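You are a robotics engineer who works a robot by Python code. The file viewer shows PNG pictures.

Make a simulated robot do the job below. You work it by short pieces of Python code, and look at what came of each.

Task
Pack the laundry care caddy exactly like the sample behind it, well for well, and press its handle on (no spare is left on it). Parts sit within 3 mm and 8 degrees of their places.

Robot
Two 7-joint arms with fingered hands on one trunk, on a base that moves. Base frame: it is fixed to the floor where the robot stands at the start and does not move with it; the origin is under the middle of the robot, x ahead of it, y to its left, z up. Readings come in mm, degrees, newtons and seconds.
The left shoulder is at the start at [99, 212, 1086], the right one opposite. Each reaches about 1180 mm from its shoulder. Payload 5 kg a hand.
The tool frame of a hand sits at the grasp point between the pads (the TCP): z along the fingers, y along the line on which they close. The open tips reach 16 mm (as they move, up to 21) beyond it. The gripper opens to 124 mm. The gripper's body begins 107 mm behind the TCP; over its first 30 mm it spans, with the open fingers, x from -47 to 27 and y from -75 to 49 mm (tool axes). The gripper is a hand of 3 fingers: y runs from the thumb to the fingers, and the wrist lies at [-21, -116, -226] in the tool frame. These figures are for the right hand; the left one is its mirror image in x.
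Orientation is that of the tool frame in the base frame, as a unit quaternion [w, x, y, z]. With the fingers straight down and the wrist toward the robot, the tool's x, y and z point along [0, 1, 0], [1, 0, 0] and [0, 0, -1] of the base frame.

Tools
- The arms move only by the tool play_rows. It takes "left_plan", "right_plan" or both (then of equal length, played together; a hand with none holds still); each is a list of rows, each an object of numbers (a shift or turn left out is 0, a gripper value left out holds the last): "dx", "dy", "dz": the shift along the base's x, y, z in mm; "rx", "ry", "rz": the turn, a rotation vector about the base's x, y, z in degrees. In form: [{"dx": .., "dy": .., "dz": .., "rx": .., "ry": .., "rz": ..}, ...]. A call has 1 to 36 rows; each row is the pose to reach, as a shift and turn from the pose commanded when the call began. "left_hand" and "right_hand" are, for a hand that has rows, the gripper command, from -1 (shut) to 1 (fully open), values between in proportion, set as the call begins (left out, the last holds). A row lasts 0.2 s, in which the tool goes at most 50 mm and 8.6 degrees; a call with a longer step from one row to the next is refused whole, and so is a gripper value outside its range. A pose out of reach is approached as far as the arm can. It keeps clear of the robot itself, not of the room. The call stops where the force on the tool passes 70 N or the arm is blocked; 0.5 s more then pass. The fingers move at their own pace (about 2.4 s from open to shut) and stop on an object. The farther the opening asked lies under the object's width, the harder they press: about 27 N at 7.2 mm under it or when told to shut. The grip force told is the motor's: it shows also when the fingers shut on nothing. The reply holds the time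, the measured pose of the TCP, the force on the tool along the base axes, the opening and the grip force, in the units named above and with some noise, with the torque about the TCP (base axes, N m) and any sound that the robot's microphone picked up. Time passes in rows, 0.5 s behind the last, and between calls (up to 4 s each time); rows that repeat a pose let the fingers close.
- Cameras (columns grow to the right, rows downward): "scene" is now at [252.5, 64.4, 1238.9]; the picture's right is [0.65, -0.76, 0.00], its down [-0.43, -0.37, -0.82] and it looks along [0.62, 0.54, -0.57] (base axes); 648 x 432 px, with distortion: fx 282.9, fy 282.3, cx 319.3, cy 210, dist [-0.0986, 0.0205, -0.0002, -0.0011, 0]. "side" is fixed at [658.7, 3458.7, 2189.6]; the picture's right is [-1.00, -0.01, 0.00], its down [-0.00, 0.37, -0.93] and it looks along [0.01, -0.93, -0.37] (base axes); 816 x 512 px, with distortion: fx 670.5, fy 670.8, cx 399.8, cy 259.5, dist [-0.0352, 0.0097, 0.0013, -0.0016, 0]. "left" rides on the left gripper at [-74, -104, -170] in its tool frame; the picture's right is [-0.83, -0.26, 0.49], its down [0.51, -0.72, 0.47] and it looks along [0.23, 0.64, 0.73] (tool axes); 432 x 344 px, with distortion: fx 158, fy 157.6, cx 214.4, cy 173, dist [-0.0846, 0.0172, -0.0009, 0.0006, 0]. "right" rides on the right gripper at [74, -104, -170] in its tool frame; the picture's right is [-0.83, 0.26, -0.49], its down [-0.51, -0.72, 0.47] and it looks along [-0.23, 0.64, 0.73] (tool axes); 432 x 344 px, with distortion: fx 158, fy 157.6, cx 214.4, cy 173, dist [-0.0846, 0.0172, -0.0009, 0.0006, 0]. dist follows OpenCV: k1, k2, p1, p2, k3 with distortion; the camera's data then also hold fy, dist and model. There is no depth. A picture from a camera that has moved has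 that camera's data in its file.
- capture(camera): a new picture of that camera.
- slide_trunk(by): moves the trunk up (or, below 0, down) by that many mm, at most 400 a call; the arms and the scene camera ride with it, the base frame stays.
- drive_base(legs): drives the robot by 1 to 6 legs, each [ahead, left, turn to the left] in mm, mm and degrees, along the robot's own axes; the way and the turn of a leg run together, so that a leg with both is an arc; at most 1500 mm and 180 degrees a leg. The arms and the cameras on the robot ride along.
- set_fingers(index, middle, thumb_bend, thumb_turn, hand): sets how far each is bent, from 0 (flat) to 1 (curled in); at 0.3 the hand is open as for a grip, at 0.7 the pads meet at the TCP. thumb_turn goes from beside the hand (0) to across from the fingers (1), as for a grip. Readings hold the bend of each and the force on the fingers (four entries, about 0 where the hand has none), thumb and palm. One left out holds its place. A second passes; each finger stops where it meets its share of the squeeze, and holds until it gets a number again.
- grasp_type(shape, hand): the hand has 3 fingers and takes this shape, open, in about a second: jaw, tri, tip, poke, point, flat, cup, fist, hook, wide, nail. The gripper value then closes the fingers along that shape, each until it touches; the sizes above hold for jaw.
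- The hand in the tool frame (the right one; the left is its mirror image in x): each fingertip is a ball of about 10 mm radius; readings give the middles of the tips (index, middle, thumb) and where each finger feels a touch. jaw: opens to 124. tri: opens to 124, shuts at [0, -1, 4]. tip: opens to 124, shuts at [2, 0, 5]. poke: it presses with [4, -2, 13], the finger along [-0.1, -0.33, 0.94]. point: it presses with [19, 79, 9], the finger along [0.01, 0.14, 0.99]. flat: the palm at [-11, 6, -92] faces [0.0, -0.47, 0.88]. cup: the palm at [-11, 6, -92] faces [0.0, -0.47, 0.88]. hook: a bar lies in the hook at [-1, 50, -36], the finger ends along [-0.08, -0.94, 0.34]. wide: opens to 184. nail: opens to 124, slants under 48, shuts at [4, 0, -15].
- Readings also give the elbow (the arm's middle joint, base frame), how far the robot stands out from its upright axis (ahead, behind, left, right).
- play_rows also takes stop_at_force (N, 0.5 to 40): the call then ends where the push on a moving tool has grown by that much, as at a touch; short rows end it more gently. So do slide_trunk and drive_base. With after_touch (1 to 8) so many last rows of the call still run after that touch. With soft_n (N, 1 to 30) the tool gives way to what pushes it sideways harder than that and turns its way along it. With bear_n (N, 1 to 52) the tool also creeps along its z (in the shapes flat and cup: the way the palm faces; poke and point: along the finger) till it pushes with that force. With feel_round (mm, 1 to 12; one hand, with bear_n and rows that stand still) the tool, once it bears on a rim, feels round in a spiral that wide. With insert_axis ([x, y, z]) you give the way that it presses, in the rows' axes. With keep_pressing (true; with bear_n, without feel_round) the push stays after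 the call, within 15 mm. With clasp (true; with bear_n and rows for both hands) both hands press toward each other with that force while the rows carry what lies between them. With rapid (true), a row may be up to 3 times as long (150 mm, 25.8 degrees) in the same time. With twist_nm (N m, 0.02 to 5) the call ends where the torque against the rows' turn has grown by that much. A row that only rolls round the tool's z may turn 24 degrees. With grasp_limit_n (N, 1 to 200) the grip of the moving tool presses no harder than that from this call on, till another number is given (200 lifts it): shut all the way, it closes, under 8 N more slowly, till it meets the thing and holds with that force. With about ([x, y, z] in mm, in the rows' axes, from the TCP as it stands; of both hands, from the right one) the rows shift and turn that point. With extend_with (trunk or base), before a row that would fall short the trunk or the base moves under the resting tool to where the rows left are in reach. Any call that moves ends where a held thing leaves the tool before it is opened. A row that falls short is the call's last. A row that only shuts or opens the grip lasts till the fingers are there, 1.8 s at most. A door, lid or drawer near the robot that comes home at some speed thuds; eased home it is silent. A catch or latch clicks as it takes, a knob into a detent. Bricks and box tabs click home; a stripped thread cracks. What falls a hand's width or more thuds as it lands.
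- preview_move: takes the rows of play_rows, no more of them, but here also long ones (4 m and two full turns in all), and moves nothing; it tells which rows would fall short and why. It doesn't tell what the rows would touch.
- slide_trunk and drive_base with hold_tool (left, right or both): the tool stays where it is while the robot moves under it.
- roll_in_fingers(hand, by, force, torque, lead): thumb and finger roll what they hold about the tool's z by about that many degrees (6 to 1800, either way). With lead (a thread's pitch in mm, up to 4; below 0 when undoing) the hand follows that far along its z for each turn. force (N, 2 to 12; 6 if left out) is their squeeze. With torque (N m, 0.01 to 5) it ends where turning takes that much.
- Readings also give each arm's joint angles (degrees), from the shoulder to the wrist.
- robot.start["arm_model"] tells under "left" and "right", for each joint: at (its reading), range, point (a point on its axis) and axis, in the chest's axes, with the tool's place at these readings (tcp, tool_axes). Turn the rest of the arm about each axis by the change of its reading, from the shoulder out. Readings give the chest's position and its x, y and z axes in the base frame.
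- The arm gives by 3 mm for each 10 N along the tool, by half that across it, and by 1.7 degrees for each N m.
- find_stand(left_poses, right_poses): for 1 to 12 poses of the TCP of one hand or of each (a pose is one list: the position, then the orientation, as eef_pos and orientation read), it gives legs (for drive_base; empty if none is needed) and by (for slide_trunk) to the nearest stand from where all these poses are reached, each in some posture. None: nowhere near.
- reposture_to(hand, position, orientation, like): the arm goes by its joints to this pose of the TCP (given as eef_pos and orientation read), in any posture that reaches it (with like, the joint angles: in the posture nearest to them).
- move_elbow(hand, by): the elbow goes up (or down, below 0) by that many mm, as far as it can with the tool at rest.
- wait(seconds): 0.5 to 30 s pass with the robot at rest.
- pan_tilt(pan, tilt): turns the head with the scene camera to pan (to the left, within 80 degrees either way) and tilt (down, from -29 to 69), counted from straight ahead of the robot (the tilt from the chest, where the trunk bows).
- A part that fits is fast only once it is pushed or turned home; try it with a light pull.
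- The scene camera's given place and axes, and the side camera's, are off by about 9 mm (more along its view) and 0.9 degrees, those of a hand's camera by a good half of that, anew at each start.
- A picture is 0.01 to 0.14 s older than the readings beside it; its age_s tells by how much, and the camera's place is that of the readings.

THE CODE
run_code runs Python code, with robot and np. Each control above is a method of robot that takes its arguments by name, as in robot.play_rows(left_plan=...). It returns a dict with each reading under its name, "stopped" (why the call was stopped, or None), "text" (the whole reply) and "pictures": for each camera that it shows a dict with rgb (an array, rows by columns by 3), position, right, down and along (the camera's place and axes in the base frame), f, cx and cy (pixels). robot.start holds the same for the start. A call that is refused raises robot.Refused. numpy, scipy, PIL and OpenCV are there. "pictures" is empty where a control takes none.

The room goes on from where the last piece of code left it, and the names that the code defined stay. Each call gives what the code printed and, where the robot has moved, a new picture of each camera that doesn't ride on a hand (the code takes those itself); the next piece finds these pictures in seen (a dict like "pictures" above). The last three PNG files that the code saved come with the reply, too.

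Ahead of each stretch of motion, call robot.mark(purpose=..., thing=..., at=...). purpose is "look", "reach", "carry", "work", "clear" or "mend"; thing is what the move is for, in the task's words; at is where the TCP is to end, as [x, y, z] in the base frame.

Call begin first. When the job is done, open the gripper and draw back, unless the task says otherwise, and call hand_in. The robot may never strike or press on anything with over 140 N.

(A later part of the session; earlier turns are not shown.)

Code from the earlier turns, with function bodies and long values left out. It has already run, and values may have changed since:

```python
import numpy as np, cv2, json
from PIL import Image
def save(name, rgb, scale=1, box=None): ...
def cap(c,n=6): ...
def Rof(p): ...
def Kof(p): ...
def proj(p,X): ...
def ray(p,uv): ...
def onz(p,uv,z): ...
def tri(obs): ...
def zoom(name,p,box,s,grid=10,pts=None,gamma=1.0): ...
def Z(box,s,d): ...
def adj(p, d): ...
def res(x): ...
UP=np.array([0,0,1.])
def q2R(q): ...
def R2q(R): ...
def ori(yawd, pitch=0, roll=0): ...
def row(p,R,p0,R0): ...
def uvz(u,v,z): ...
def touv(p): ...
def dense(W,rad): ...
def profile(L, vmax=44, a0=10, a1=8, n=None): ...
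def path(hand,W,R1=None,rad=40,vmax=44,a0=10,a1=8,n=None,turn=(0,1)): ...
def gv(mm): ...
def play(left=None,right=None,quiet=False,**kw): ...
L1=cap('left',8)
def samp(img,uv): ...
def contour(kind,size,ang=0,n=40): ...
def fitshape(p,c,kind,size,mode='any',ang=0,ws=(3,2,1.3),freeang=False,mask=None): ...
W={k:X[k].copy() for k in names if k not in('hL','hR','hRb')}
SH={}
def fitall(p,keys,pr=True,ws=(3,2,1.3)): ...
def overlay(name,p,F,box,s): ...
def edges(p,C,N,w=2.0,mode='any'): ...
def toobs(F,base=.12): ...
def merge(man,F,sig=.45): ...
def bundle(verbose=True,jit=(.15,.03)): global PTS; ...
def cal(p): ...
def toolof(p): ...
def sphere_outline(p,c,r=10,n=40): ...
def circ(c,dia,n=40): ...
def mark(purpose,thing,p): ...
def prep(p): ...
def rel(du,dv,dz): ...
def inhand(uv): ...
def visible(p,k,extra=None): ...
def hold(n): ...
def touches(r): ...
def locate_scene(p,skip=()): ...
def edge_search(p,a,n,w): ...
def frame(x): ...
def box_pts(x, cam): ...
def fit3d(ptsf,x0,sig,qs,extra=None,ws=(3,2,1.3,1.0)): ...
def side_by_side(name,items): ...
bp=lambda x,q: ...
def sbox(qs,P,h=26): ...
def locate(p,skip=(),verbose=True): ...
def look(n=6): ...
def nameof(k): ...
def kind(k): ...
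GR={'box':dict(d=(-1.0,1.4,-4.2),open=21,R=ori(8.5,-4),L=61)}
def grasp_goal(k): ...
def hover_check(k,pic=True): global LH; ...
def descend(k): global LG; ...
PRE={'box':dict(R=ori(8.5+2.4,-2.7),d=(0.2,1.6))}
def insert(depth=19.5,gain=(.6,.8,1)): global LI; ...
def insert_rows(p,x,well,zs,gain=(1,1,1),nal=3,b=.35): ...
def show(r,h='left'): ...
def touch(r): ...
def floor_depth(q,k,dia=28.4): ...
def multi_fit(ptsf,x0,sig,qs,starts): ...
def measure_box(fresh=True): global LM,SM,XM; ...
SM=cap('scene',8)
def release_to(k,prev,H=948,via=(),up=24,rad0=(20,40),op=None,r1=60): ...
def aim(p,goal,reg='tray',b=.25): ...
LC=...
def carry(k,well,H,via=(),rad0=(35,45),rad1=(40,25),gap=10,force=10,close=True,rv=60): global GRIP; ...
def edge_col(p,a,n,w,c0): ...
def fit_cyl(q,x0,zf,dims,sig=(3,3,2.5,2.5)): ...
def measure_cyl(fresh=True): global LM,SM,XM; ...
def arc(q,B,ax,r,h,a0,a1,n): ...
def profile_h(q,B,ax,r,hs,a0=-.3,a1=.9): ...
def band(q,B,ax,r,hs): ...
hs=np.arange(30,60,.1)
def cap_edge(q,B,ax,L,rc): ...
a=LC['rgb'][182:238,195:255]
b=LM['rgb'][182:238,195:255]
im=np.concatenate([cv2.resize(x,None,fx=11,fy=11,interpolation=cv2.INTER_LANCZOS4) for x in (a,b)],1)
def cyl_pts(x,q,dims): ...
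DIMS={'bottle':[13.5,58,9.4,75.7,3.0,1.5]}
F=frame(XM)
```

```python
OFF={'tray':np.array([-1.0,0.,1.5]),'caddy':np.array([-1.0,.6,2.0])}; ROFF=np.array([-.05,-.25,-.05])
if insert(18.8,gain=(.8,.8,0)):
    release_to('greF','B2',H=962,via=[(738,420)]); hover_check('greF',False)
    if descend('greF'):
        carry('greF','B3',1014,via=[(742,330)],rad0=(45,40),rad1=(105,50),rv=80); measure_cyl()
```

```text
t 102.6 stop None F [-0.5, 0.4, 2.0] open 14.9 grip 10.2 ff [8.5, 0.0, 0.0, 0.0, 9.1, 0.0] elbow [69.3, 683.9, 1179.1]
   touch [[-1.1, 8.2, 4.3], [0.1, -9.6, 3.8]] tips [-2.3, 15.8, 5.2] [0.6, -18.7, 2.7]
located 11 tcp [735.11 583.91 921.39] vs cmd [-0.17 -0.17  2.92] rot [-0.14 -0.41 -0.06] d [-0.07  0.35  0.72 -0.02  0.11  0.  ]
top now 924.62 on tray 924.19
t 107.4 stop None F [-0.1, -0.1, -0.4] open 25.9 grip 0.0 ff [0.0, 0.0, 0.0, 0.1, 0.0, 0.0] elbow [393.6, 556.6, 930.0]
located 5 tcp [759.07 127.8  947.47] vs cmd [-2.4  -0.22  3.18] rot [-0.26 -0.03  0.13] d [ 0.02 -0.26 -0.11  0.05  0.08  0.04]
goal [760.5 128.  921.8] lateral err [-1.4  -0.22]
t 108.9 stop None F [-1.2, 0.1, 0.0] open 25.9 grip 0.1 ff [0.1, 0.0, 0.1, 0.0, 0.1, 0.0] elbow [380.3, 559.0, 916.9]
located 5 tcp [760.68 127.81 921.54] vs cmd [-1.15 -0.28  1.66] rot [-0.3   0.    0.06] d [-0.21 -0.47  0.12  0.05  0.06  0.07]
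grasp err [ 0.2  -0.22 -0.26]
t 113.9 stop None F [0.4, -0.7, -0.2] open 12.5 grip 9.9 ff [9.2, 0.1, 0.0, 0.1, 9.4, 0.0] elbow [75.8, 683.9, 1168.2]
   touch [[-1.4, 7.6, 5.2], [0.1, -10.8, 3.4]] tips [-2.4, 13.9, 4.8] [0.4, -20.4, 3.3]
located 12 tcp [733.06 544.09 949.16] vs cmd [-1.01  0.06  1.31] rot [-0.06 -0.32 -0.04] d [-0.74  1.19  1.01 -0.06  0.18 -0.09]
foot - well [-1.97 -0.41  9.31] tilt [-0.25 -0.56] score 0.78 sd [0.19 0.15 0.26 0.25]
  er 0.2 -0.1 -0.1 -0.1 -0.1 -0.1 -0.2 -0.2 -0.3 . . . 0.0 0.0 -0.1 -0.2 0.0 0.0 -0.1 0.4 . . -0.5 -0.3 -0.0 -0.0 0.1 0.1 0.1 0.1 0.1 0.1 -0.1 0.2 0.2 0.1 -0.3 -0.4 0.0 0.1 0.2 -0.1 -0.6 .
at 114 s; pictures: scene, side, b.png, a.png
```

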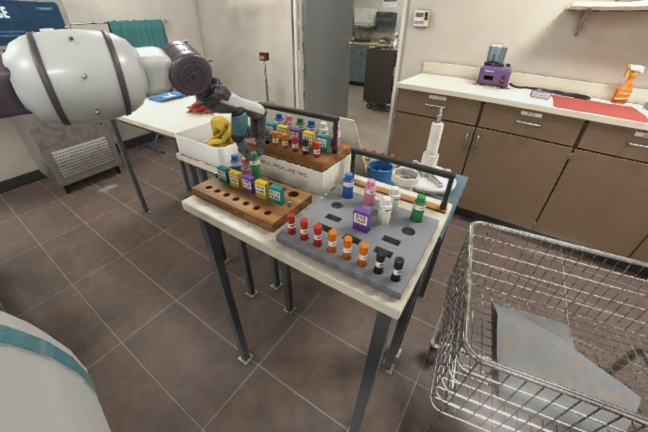

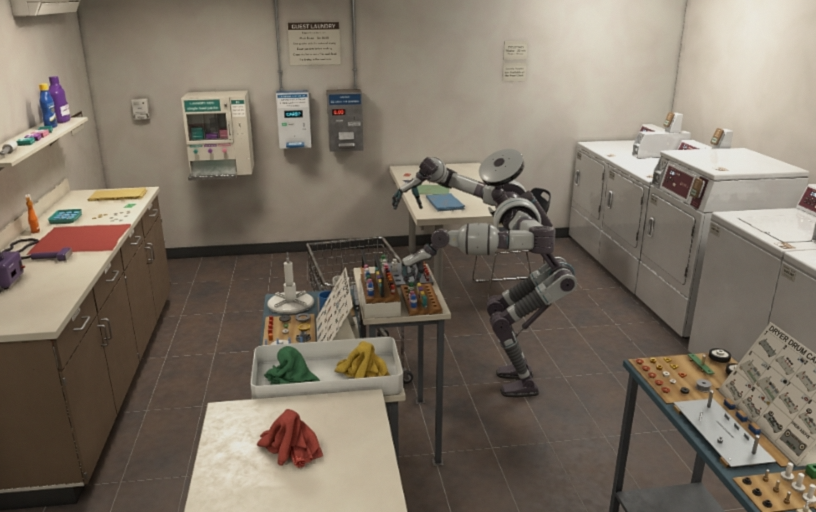

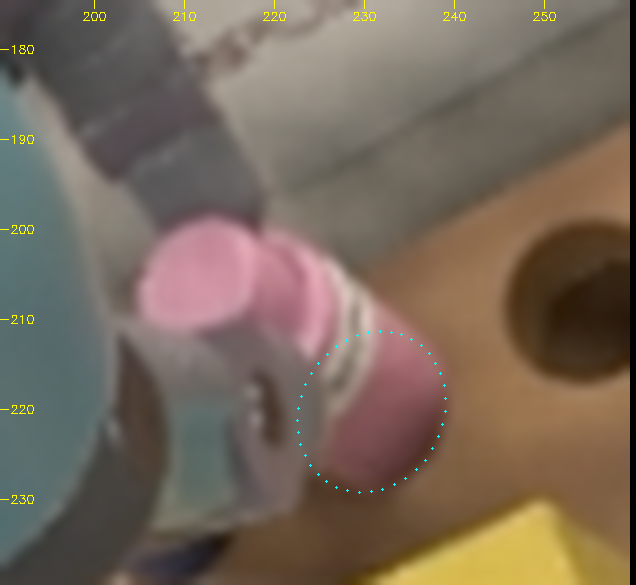

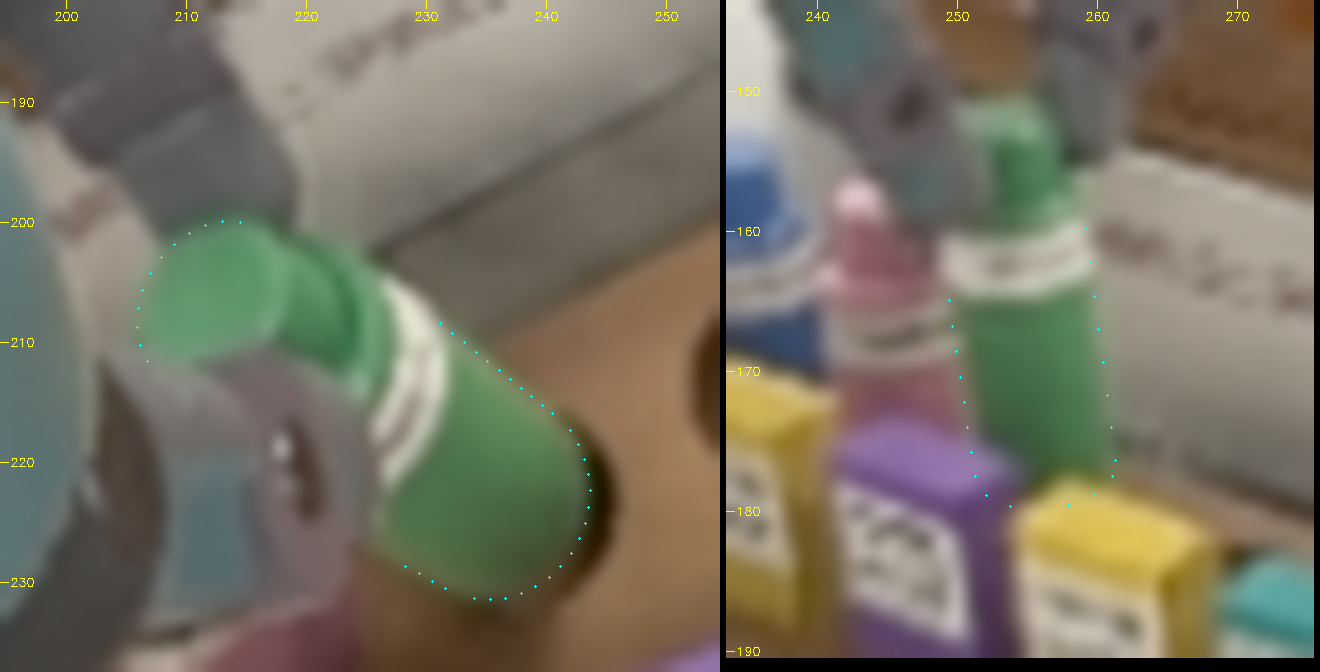

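```python
OFF['caddy']=np.array([-.8,.4,2.1]); GR['bottle']['d']=(.5,.9,-2.4); PRE['bottle']=dict(R=ori(8.5,-3.6),d=(1.3,.7))
if insert(18.6,gain=(.8,.8,0)):
    release_to('bluB','B3',H=964,via=[(742,345)],r1=30); hover_check('bluB',False)
    if descend('bluB'):
        carry('bluB','B4',972,via=[(742,345)],rad0=(30,35),rad1=(70,22),rv=50); measure_cyl()
```

```text
t 116.3 stop None F [-1.2, -0.1, 0.6] open 12.5 grip 9.4 ff [9.3, 0.0, 0.0, 0.0, 9.4, 0.1] elbow [77.7, 686.5, 1166.0]
   touch [[-1.5, 8.6, 5.0], [0.2, -10.6, 3.1]] tips [-2.4, 13.9, 4.8] [0.5, -19.4, 3.1]
located 12 tcp [736.01 543.95 922.23] vs cmd [-0.46 -0.02  2.83] rot [ 0.16 -0.41 -0.04] d [ 0.24  1.16  0.67 -0.05  0.2  -0.05]
top now 924.89 on tray 924.19
t 120.4 stop None F [-0.3, -0.6, 0.8] open 24.3 grip 0.1 ff [0.0, 0.1, 0.1, 0.0, 0.1, 0.0] elbow [284.2, 636.3, 975.7]
located 7 tcp [811.89 308.08 946.58] vs cmd [-1.27  0.31  2.3 ] rot [ 0.07 -0.05  0.19] d [-0.09  0.47  0.21  0.1   0.1   0.  ]
goal [812.2 307.8 921.8] lateral err [-0.27  0.31]
t 121.9 stop None F [-0.1, -0.2, 0.0] open 24.3 grip 0.0 ff [0.0, 0.1, 0.0, 0.0, 0.1, 0.0] elbow [274.3, 639.9, 966.3]
located 7 tcp [812.03 307.83 921.57] vs cmd [-1.19  0.14  1.48] rot [0.08 0.04 0.1 ] d [-0.24 -0.42  0.36  0.08  0.08  0.02]
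grasp err [-0.13  0.06 -0.22]
t 125.7 stop None F [-0.4, -0.4, -0.2] open 13.2 grip 9.6 ff [9.1, 0.0, 0.1, 0.0, 9.2, 0.0] elbow [82.7, 687.3, 1157.5]
   touch [[-0.4, 10.1, 4.8], [-0.1, -9.5, 3.9]] tips [-2.9, 15.7, 4.6] [0.6, -17.5, 3.2]
located 11 tcp [733.48 503.21 950.69] vs cmd [-0.97  0.27  2.9 ] rot [ 0.04 -0.39 -0.05] d [ 0.11 -0.19 -0.25 -0.09  0.07 -0.06]
foot - well [ 0.65 -0.59 10.8 ] tilt [-0.8  -1.32] score 0.87 sd [0.17 0.16 0.24 0.22]
  er -0.1 -0.1 -0.2 -0.2 -0.2 -0.3 -0.2 -0.3 -0.4 . . . -0.3 -0.2 -0.3 -0.3 0.2 0.0 0.0 -0.1 -0.1 0.1 -0.1 0.0 0.1 -0.1 -0.1 0.0 0.1 0.3 0.2 0.2 0.1 0.1 0.2 -0.1 0.0 -0.4 0.0 0.1 -0.1 -0.0 . -0.0
at 126 s; pictures: scene, side, b.png, a.png
```

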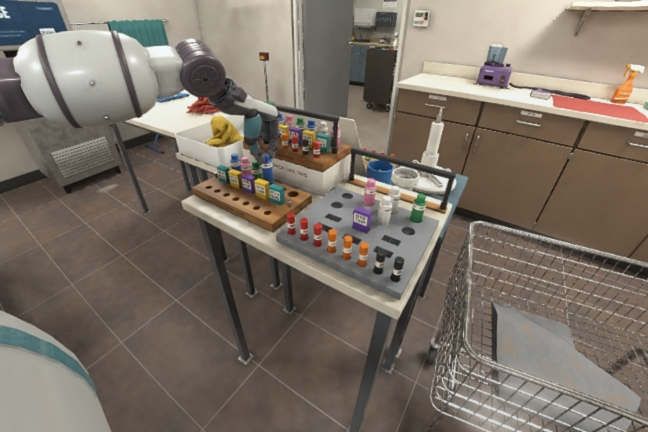

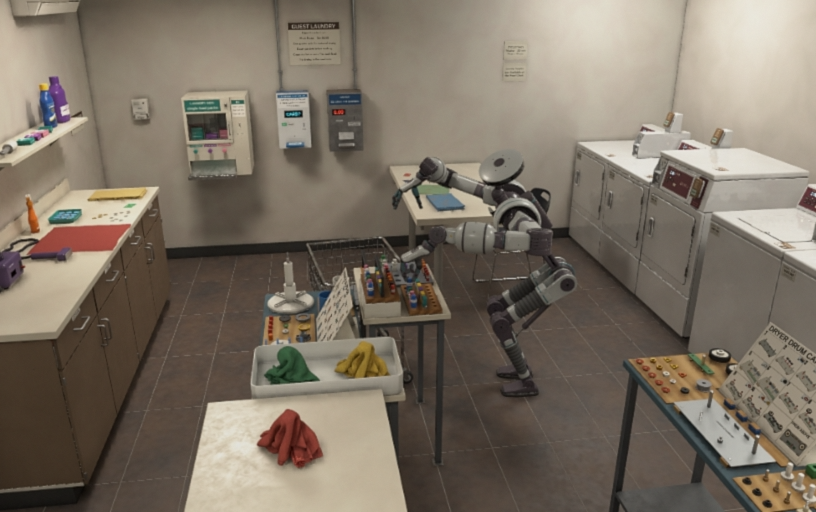

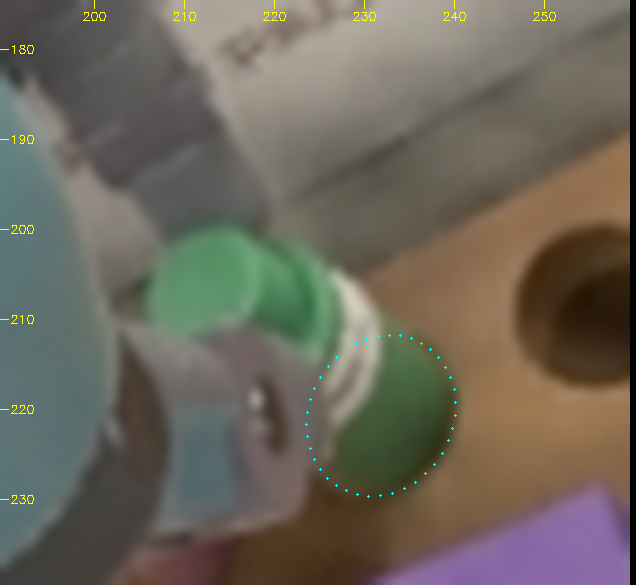

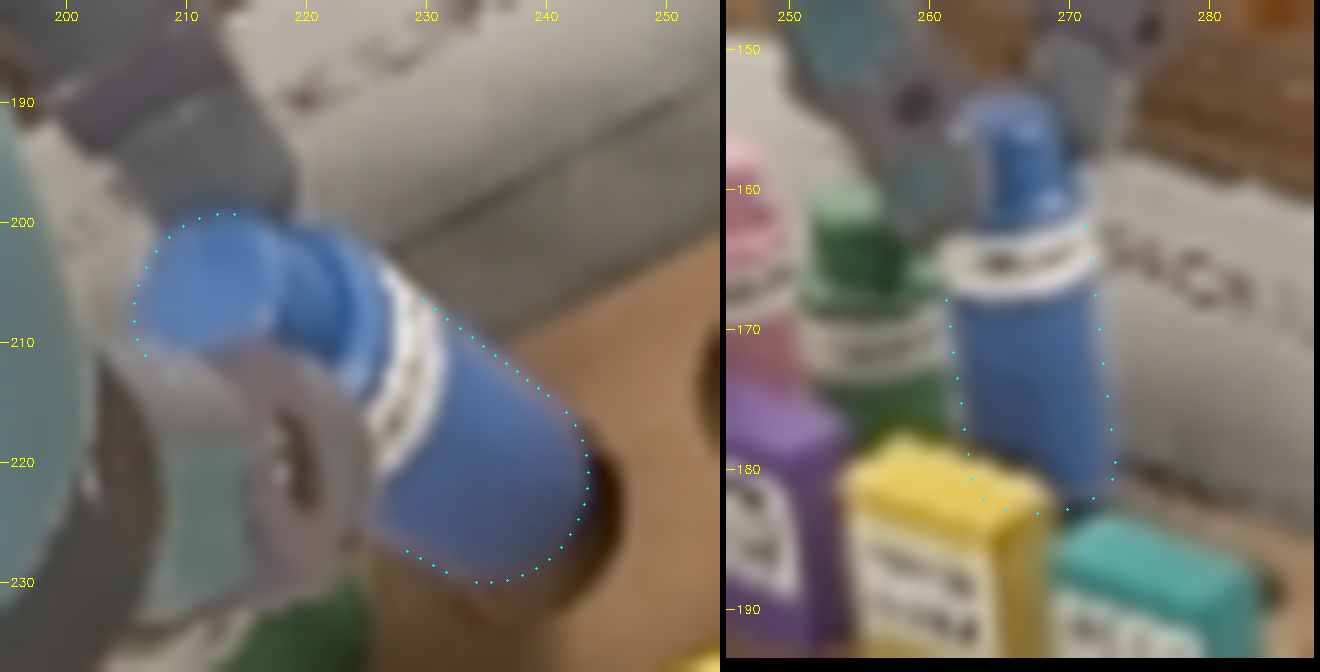

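```python
OFF['caddy']=np.array([-.7,.2,2.4])
if insert(18.6,gain=(.8,.8,0)):
    release_to('whiF','B4',H=962,via=[(738,380)]); hover_check('whiF',False)
    if descend('whiF'):
        carry('whiF','B5',972,via=[(750,300)],rad0=(30,45),rad1=(70,22),rv=80); measure_cyl()
```

```text
t 128.1 stop None F [1.0, -0.4, 1.5] open 13.4 grip 10.0 ff [9.6, 0.0, 0.1, 0.1, 9.2, 0.0] elbow [89.6, 685.8, 1153.2]
   touch [[-2.3, 9.0, 5.1], [-0.3, -10.6, 3.9]] tips [-2.9, 15.7, 4.6] [-1.2, -17.4, 3.4]
located 10 tcp [734.2  502.86 921.49] vs cmd [-0.78  0.1   2.78] rot [-0.07 -0.44 -0.01] d [-0.57  1.02  0.19  0.01  0.14 -0.08]
top now 924.11 on tray 924.19
t 132.4 stop None F [0.7, 0.2, -0.2] open 24.5 grip 0.1 ff [0.0, 0.0, 0.1, 0.1, 0.0, 0.0] elbow [345.0, 596.6, 945.1]
located 4 tcp [759.71 187.29 945.76] vs cmd [-1.2  -0.62  1.48] rot [0.2  0.   0.27] d [-0.65 -0.29  0.91 -0.    0.07  0.06]
goal [759.9 187.9 921.8] lateral err [-0.2  -0.62]
t 134.0 stop None F [-0.7, 0.5, -0.9] open 24.5 grip 0.0 ff [0.1, 0.0, 0.1, 0.1, 0.0, 0.1] elbow [334.8, 599.4, 937.2]
located 2 tcp [759.12 188.65 920.68] vs cmd [-1.85  0.59  0.4 ] rot [0.25 0.1  0.11] d [-0.39 -0.13 -0.21  0.01  0.05 -0.02]
grasp err [-0.8   0.74 -1.09]
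t 137.9 stop None F [0.0, 0.4, -0.3] open 13.5 grip 10.0 ff [9.2, 0.1, 0.1, 0.0, 9.3, 0.1] elbow [98.9, 689.2, 1141.7]
   touch [[-0.8, 7.8, 5.1], [-1.1, -10.8, 3.9]] tips [-2.9, 14.2, 5.3] [0.3, -19.5, 2.9]
located 12 tcp [732.52 463.47 948.63] vs cmd [-1.78  1.35  1.99] rot [ 0.18 -0.25  0.16] d [-0.02 -0.18  0.21  0.01  0.07 -0.04]
foot - well [-2.    0.01  9.59] tilt [-0.73 -0.09] score 0.95 sd [0.18 0.14 0.21 0.22]
  er 0.0 -0.1 -0.1 -0.1 -0.1 -0.1 -0.2 -0.2 -0.1 0.0 -0.2 -0.3 -0.1 -0.2 -0.2 -0.2 -0.2 -0.6 -0.6 0.4 0.1 0.1 0.1 0.1 0.1 0.1 -0.0 -0.1 -0.1 0.0 -0.1 0.1 0.0 0.1 0.2 0.1 -0.1 -0.0 -0.1 0.2 -0.1 -0.2 -0.2 0.1
at 138 s; pictures: scene, side, b.png, a.png
```

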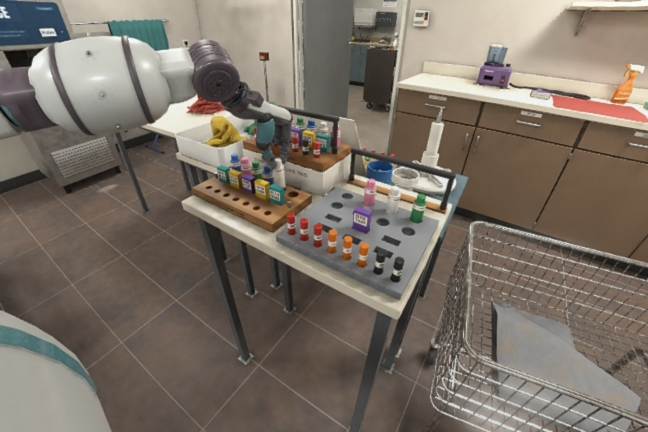

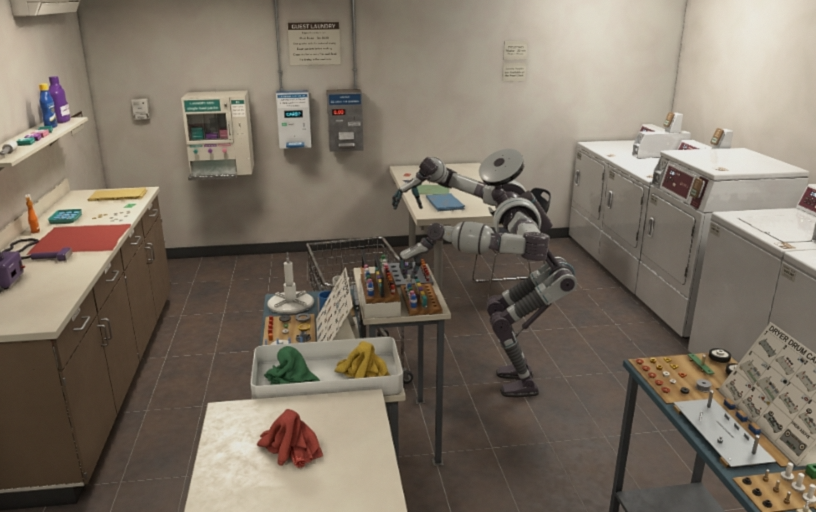

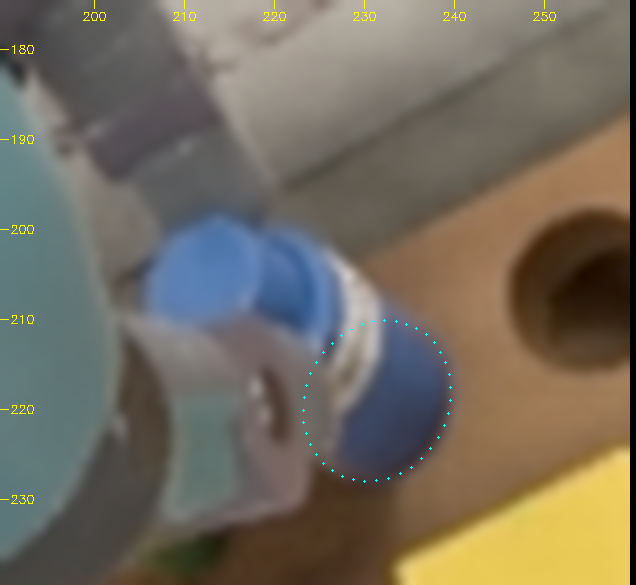

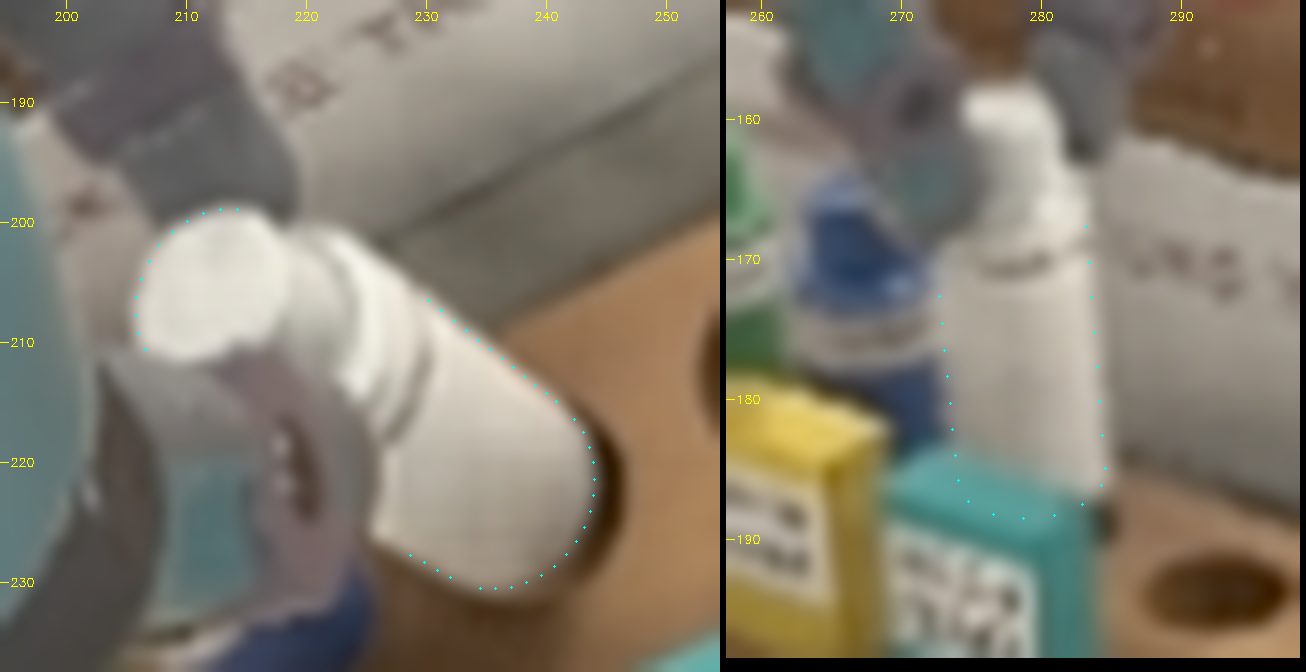

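```python
XM[0]+=.5; XM[1]+=.3; XM[2]-=.5; GRIP['top']-=.5
if insert(18.6,gain=(.8,.8,0)):
    release_to('pinB','B5',H=964,via=[(742,345)],r1=50); hover_check('pinB',False)
    if descend('pinB'):
        carry('pinB','B6',972,via=[(742,340)],rad0=(30,45),rad1=(40,22),rv=40); measure_cyl()
```

```text
t 140.2 stop None F [-0.3, -0.3, 0.4] open 13.6 grip 9.7 ff [9.3, 0.1, 0.0, 0.0, 9.3, 0.0] elbow [100.3, 692.3, 1135.3]
   touch [[-1.5, 8.2, 5.0], [-1.2, -12.0, 3.8]] tips [-2.9, 14.2, 5.3] [-1.5, -19.2, 3.0]
located 11 tcp [733.56 461.42 921.3 ] vs cmd [-1.63 -0.41  2.6 ] rot [-0.1  -0.19  0.  ] d [-0.32  0.57  0.53 -0.02 -0.02 -0.03]
top now 924.29 on tray 924.18
t 144.1 stop None F [0.9, 0.5, -0.5] open 28.2 grip 0.1 ff [0.0, 0.0, 0.1, 0.1, 0.0, 0.0] elbow [329.0, 608.4, 950.1]
located 4 tcp [811.11 248.51 946.86] vs cmd [-1.81  0.69  2.57] rot [ 0.11  0.11 -0.17] d [0.13 0.46 0.59 0.07 0.03 0.06]
goal [811.9 247.8 921.8] lateral err [-0.81  0.69]
t 145.7 stop None F [0.7, 0.7, -0.2] open 28.2 grip 0.1 ff [0.1, 0.1, 0.0, 0.0, 0.1, 0.0] elbow [320.3, 609.5, 941.9]
located 4 tcp [812.2  247.55 921.93] vs cmd [-0.92 -0.1   1.91] rot [ 0.08  0.07 -0.15] d [-1.23  0.9   0.63  0.05  0.08 -0.04]
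grasp err [ 0.28 -0.27  0.15]
t 149.1 stop None F [0.3, 0.1, -0.1] open 17.7 grip 9.9 ff [7.6, 0.1, 0.0, 0.0, 7.7, 0.0] elbow [123.7, 690.7, 1113.6]
   touch [[-1.5, 10.0, 4.7], [0.8, -8.3, 3.1]] tips [-2.2, 15.7, 5.5] [0.9, -16.5, 3.5]
located 12 tcp [732.73 421.55 949.77] vs cmd [-1.53  0.55  1.9 ] rot [ 0.07 -0.3  -0.24] d [-1.27 -1.31  0.57 -0.02  0.05 -0.06]
foot - well [-0.6   0.95  9.5 ] tilt [-0.66  1.25] score 0.91 sd [0.17 0.14 0.23 0.23]
  er 0.0 0.0 0.0 -0.1 -0.1 -0.2 -0.2 -0.2 -0.2 . . . -0.1 -0.2 -0.2 -0.2 -0.2 -0.6 -0.0 0.3 0.1 0.2 0.1 -0.0 -0.0 -0.0 0.1 -0.1 -0.2 -0.0 -0.1 0.1 0.1 0.2 0.0 0.0 0.1 0.1 -0.2 -0.2 -0.2 -0.1 0.1 0.3
at 149 s; pictures: scene, side, b.png, a.png
```

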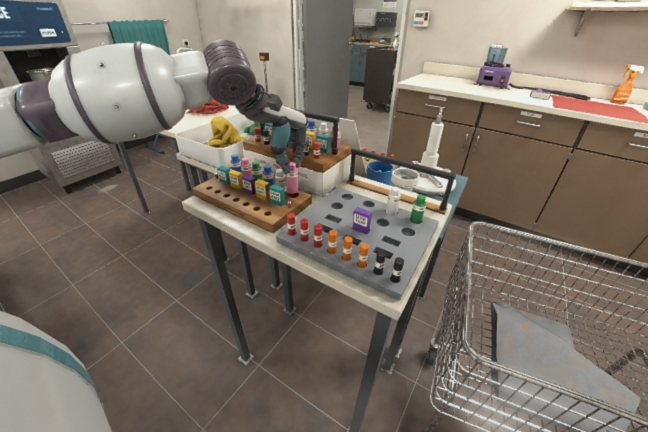

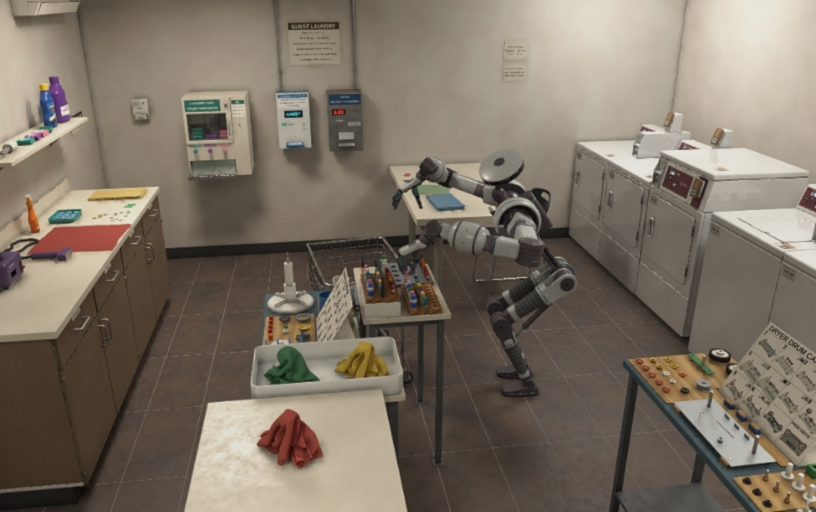

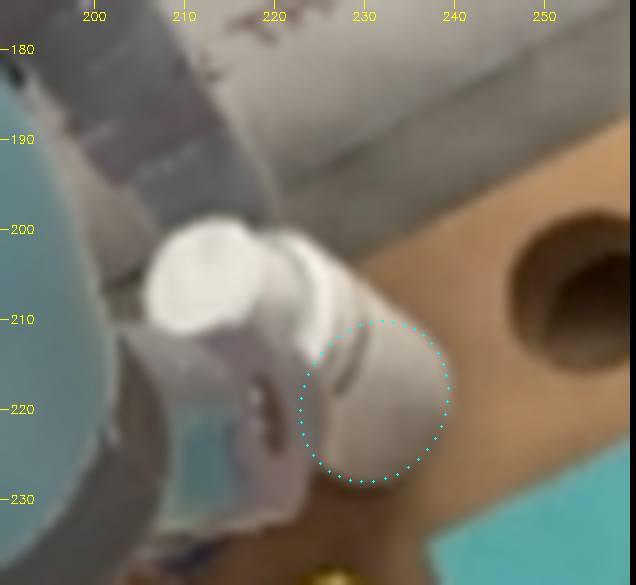

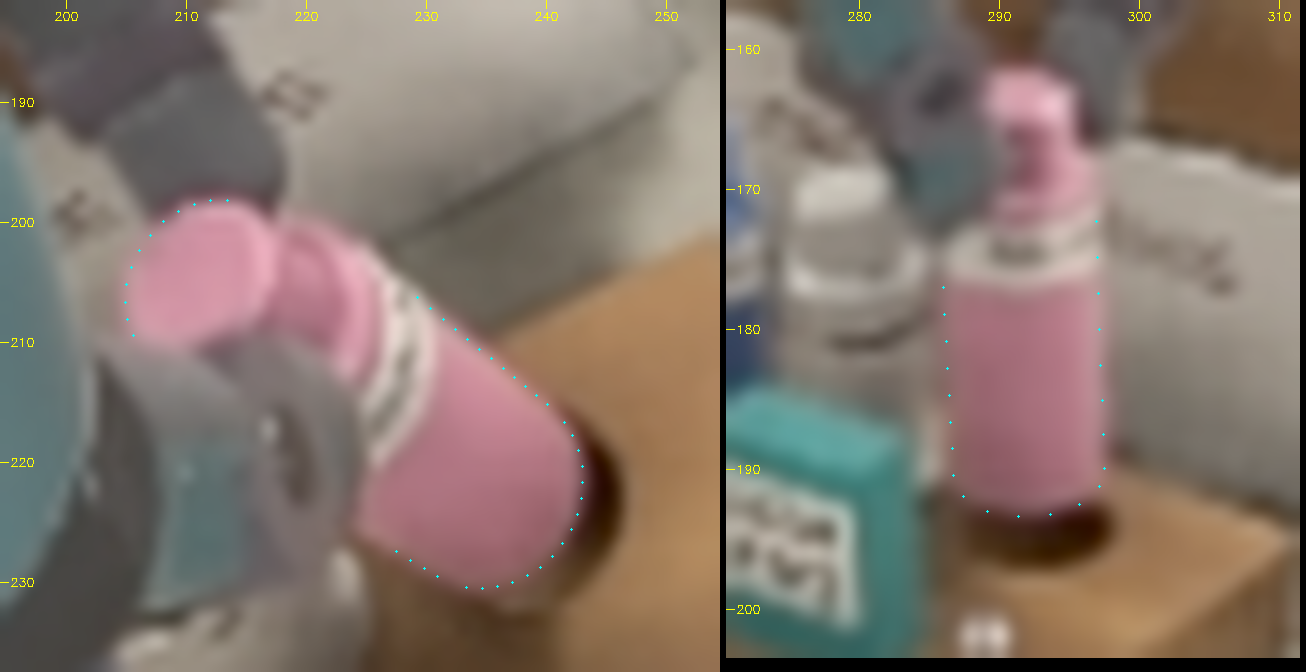

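```python
OFF['caddy']=np.array([-1.2,.2,2.3]); OFF['tray']=np.array([-1.3,.2,1.8])
GR['stick']=dict(d=(0.0,1.0,-5.2),open=22.5,R=ori(8.5,-4),L=57.8)
PRE['stick']=dict(R=ori(8.5,-3.8),d=(0.3,.8))
DIMS['stick']=[7.9,57.8,7.9,57.8,1.8,1.8]
if insert(18.6,gain=(.8,.8,0)):
    release_to('r1','B6',H=958,r1=70); hover_check('r1',True)
    print({k:np.round(touv(W[k]),1).tolist() for k in W if k in SH and kind(k)=='stick' and k[0] in 'rok'})
```

```text
t 151.3 stop None F [-0.1, 0.0, 0.0] open 17.0 grip 9.9 ff [7.6, 0.0, 0.0, 0.0, 7.3, 0.0] elbow [115.7, 689.1, 1119.6]
   touch [[-0.8, 10.2, 3.7], [-0.4, -8.4, 4.2]] tips [-2.2, 15.7, 5.5] [0.9, -16.5, 3.5]
located 12 tcp [732.24 419.99 922.26] vs cmd [-1.13  0.39  2.74] rot [-0.09  0.08 -0.05] d [-0.85 -0.51 -0.23  0.18  0.04 -0.03]
top now 924.51 on tray 924.19
t 154.6 stop None F [0.4, -0.4, 0.2] open 22.6 grip 0.1 ff [0.0, 0.1, 0.0, 0.1, 0.0, 0.0] elbow [69.9, 678.5, 1187.9]
located 13 tcp [614.52 333.61 924.96] vs cmd [-2.14  0.02  1.51] rot [ 0.23 -0.26 -0.05] d [-0.47  0.39 -0.83  0.01  0.12 -0.07]
goal [615.4 333.8 901.3] lateral err [-0.84 -0.18]
{'k1': [615.2, 134.3, 906.5], 'k2': [615.4, 101.6, 906.4], 'o1': [615.3, 233.6, 906.4], 'o2': [615.3, 200.5, 906.4], 'o3': [615.3, 167.4, 906.5], 'r1': [615.4, 332.8, 906.5], 'r2': [615.1, 299.9, 906.5], 'r3': [615.2, 266.5, 906.4]}
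at 155 s; pictures: scene, side, b.png, a.png
```

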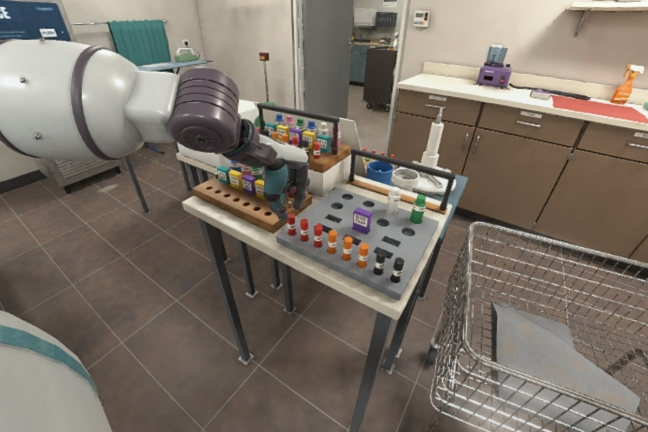

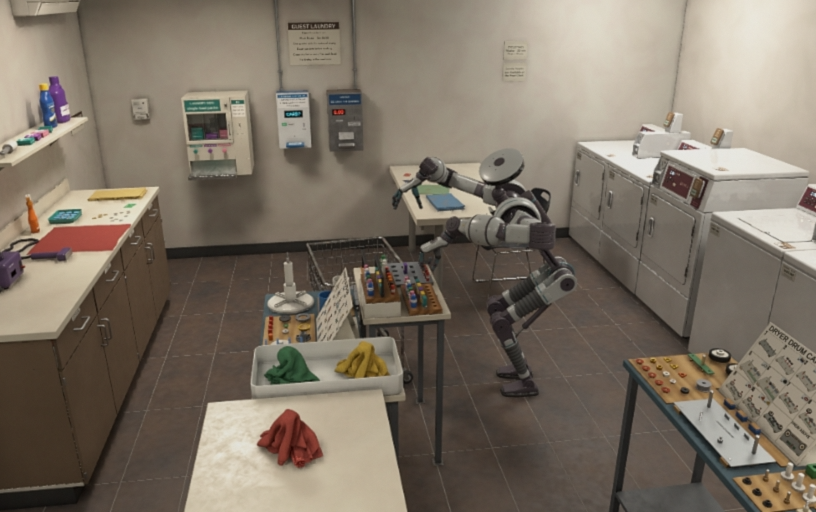

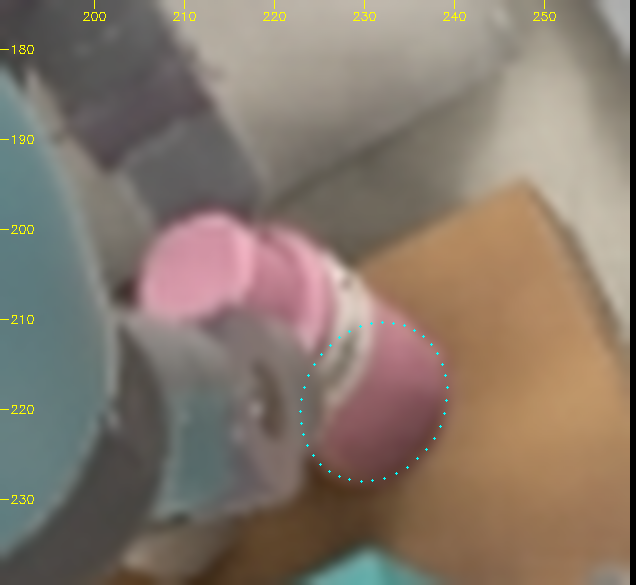

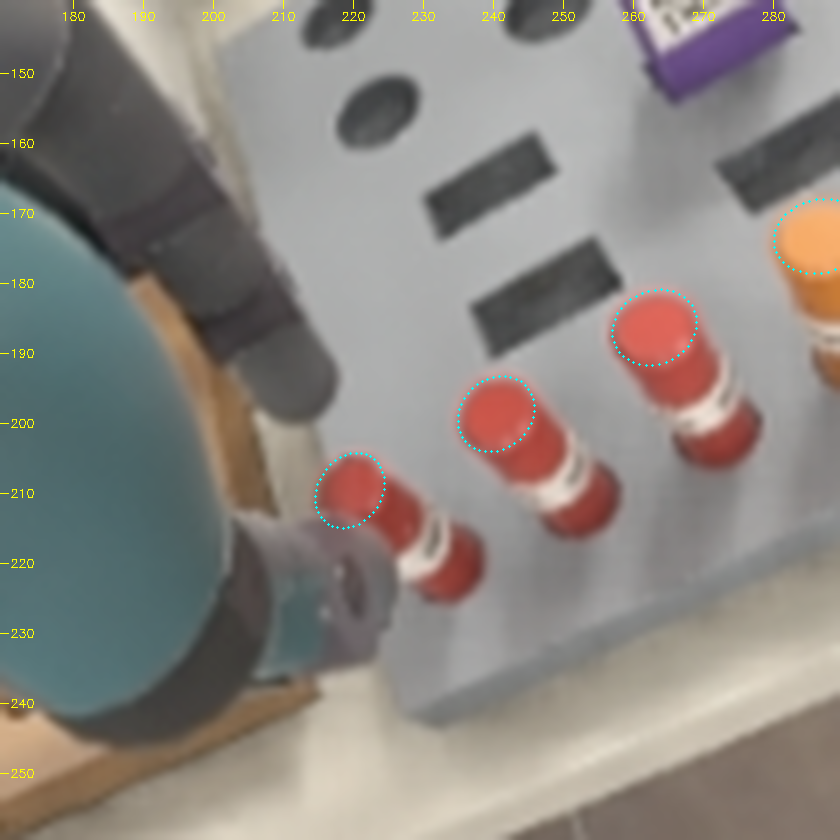

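```python
if descend('r1'):
    carry('r1','S1',950,rad0=(28,45),rad1=(70,20)); measure_cyl()
```

```text
t 156.3 stop None F [0.6, 0.4, 0.0] open 22.6 grip 0.1 ff [0.0, 0.0, 0.0, 0.0, 0.1, 0.1] elbow [71.8, 681.2, 1187.7]
located 13 tcp [614.67 334.61 901.14] vs cmd [-2.19  0.97  1.61] rot [ 0.21 -0.32 -0.06] d [-0.58  0.6   0.69 -0.09  0.09 -0.04]
grasp err [-0.68  0.82 -0.12]
t 160.5 stop None F [-0.5, 0.5, -0.5] open 12.8 grip 10.2 ff [8.7, 0.1, 0.0, 0.0, 8.8, 0.1] elbow [-24.0, 649.6, 1238.4]
   touch [[-2.0, 6.4, 5.5], [-2.0, -8.7, 2.5]] tips [-2.8, 14.0, 4.9] [0.6, -17.2, 2.5]
located 6 tcp [634.53 629.06 930.16] vs cmd [-1.17  0.13  3.18] rot [ 0.22 -0.46 -0.03] d [-0.75  0.4   0.78  0.02  0.04  0.02]
foot - well [ 0.46 -0.95 10.88] tilt [-1.26 -1.35] score 0.73 sd [0.16 0.16 0.33 0.32]
  er 0.1 0.2 0.4 0.4 . . . . . 0.8 0.6 0.6 0.4 0.6 0.4 . 0.3 0.1 0.0 0.0 0.0 0.0 0.0 -0.1 0.0 -0.2 -0.2 -0.1 0.0 0.2 0.0 -0.1 -0.4 -0.4 -0.1 -0.2 0.1 0.2 0.1 0.0 0.0 0.1 0.7 -0.3
at 161 s; pictures: scene, side, a.png
```

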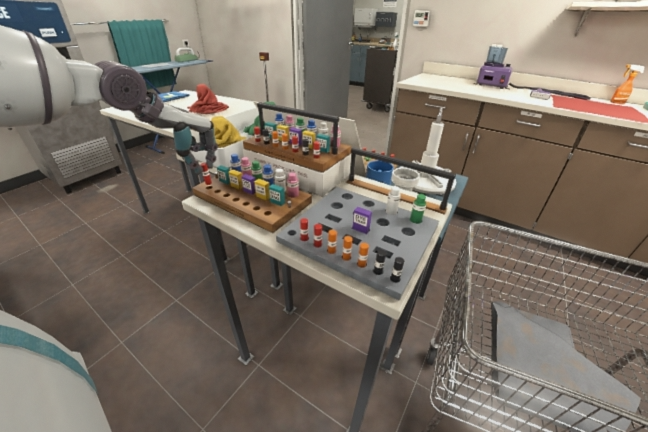

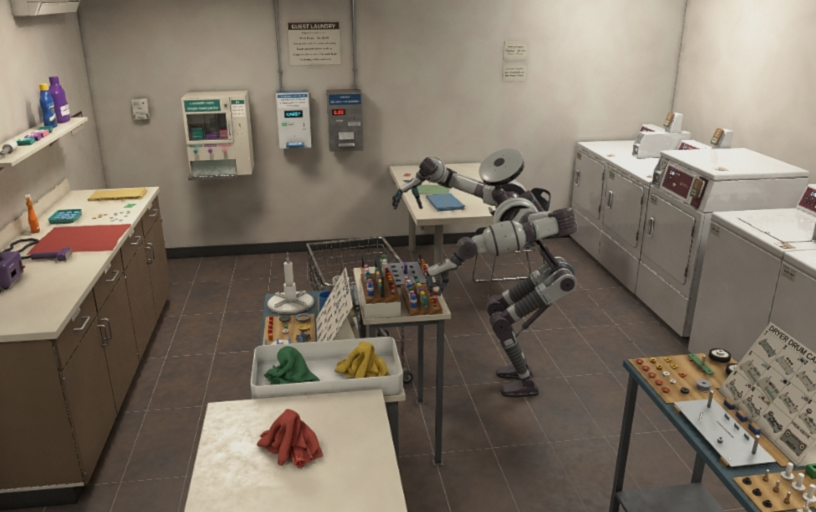

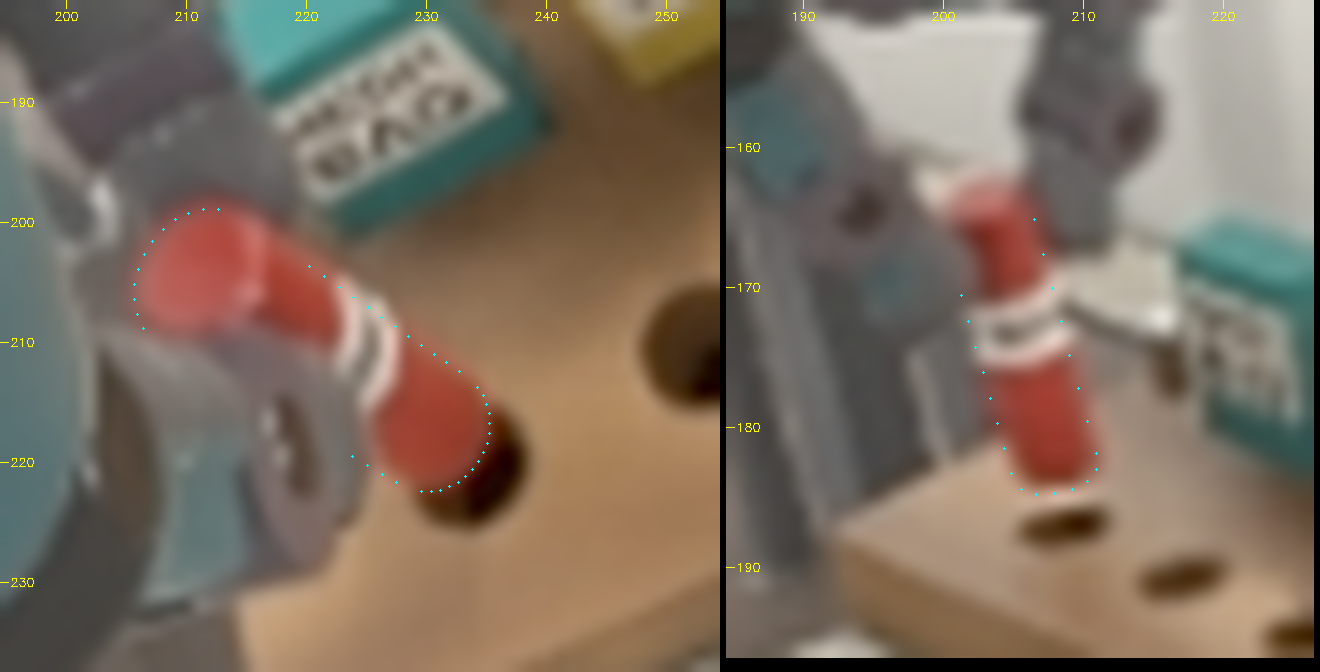

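```python
DIMS['stick']=[7.5,57.8,7.5,58.0,1.8,1.8]; GR['stick']['L']=58.0
measure_cyl(False)
def scene_check():
    s=SM['q']; dims=DIMS[kind(GRIP['k'])]; x=np.r_[XM[:5]]
    P,T=cyl_pts(x,s,dims); a=proj(s,P); t=proj(s,P+T*.2)-a; t/=np.linalg.norm(t,axis=1,keepdims=True); n=np.c_[t[:,1],-t[:,0]]
    n*=np.sign(((a-a.mean(0))*n).sum(1))[:,None]
    c0=np.median(samp(prep(s),proj(s,[uvz(*XM[:3])+h*UP for h in (5,8,11)])),0)
    e,m=edge_col(s,a,n,1.3,c0); print('scene out(+)',' '.join('%.1f'%v if w>6 else '.' for v,w in zip(((e-a)*n).sum(1),m)))
scene_check()
hs2=np.arange(14,45,.1); F=frame(XM)
print('held band',np.round(band(LM['q'],uvz(*XM[:3]),F[:,2],7.6,hs2),1))
for p in (LG,LH): print([(k,np.round(band(p['q'],W[k]-58*UP,UP,7.6,hs2),1).tolist()) for k in ('r1','r2','r3','o1','o2')])
```

```text
foot - well [ 0.16 -1.27 10.68] tilt [-1.55 -0.43] score 0.77 sd [0.15 0.15 0.3  0.29]
  er -0.1 -0.0 0.1 0.3 . . . . . 0.6 0.4 0.4 0.1 0.1 . . 0.1 -0.0 -0.1 0.1 -0.0 -0.0 0.1 -0.0 0.1 -0.1 -0.1 -0.0 0.1 . -0.0 -0.1 -0.3 -0.2 0.1 -0.1 0.1 0.2 0.1 -0.0 -0.2 -0.1 0.1 0.8
scene out(+) 0.4 0.2 0.1 0.4 . . 0.5 0.0 -0.3 -0.1 0.1 0.2 . . . -1.1 -0.5 -0.5 -0.5 -0.3 -0.1 -0.2
held band [26.1 30.1]
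[('r1', [27.5, 40.2]), ('r2', [27.3, 39.4]), ('r3', [27.0, 39.0]), ('o1', [26.6, 38.6]), ('o2', [26.6, 38.3])]
[('r1', [27.6, 40.1]), ('r2', [26.8, 39.7]), ('r3', [26.8, 39.5]), ('o1', [26.6, 39.1]), ('o2', [26.7, 38.5])]
at 161 s; pictures: a.png
```

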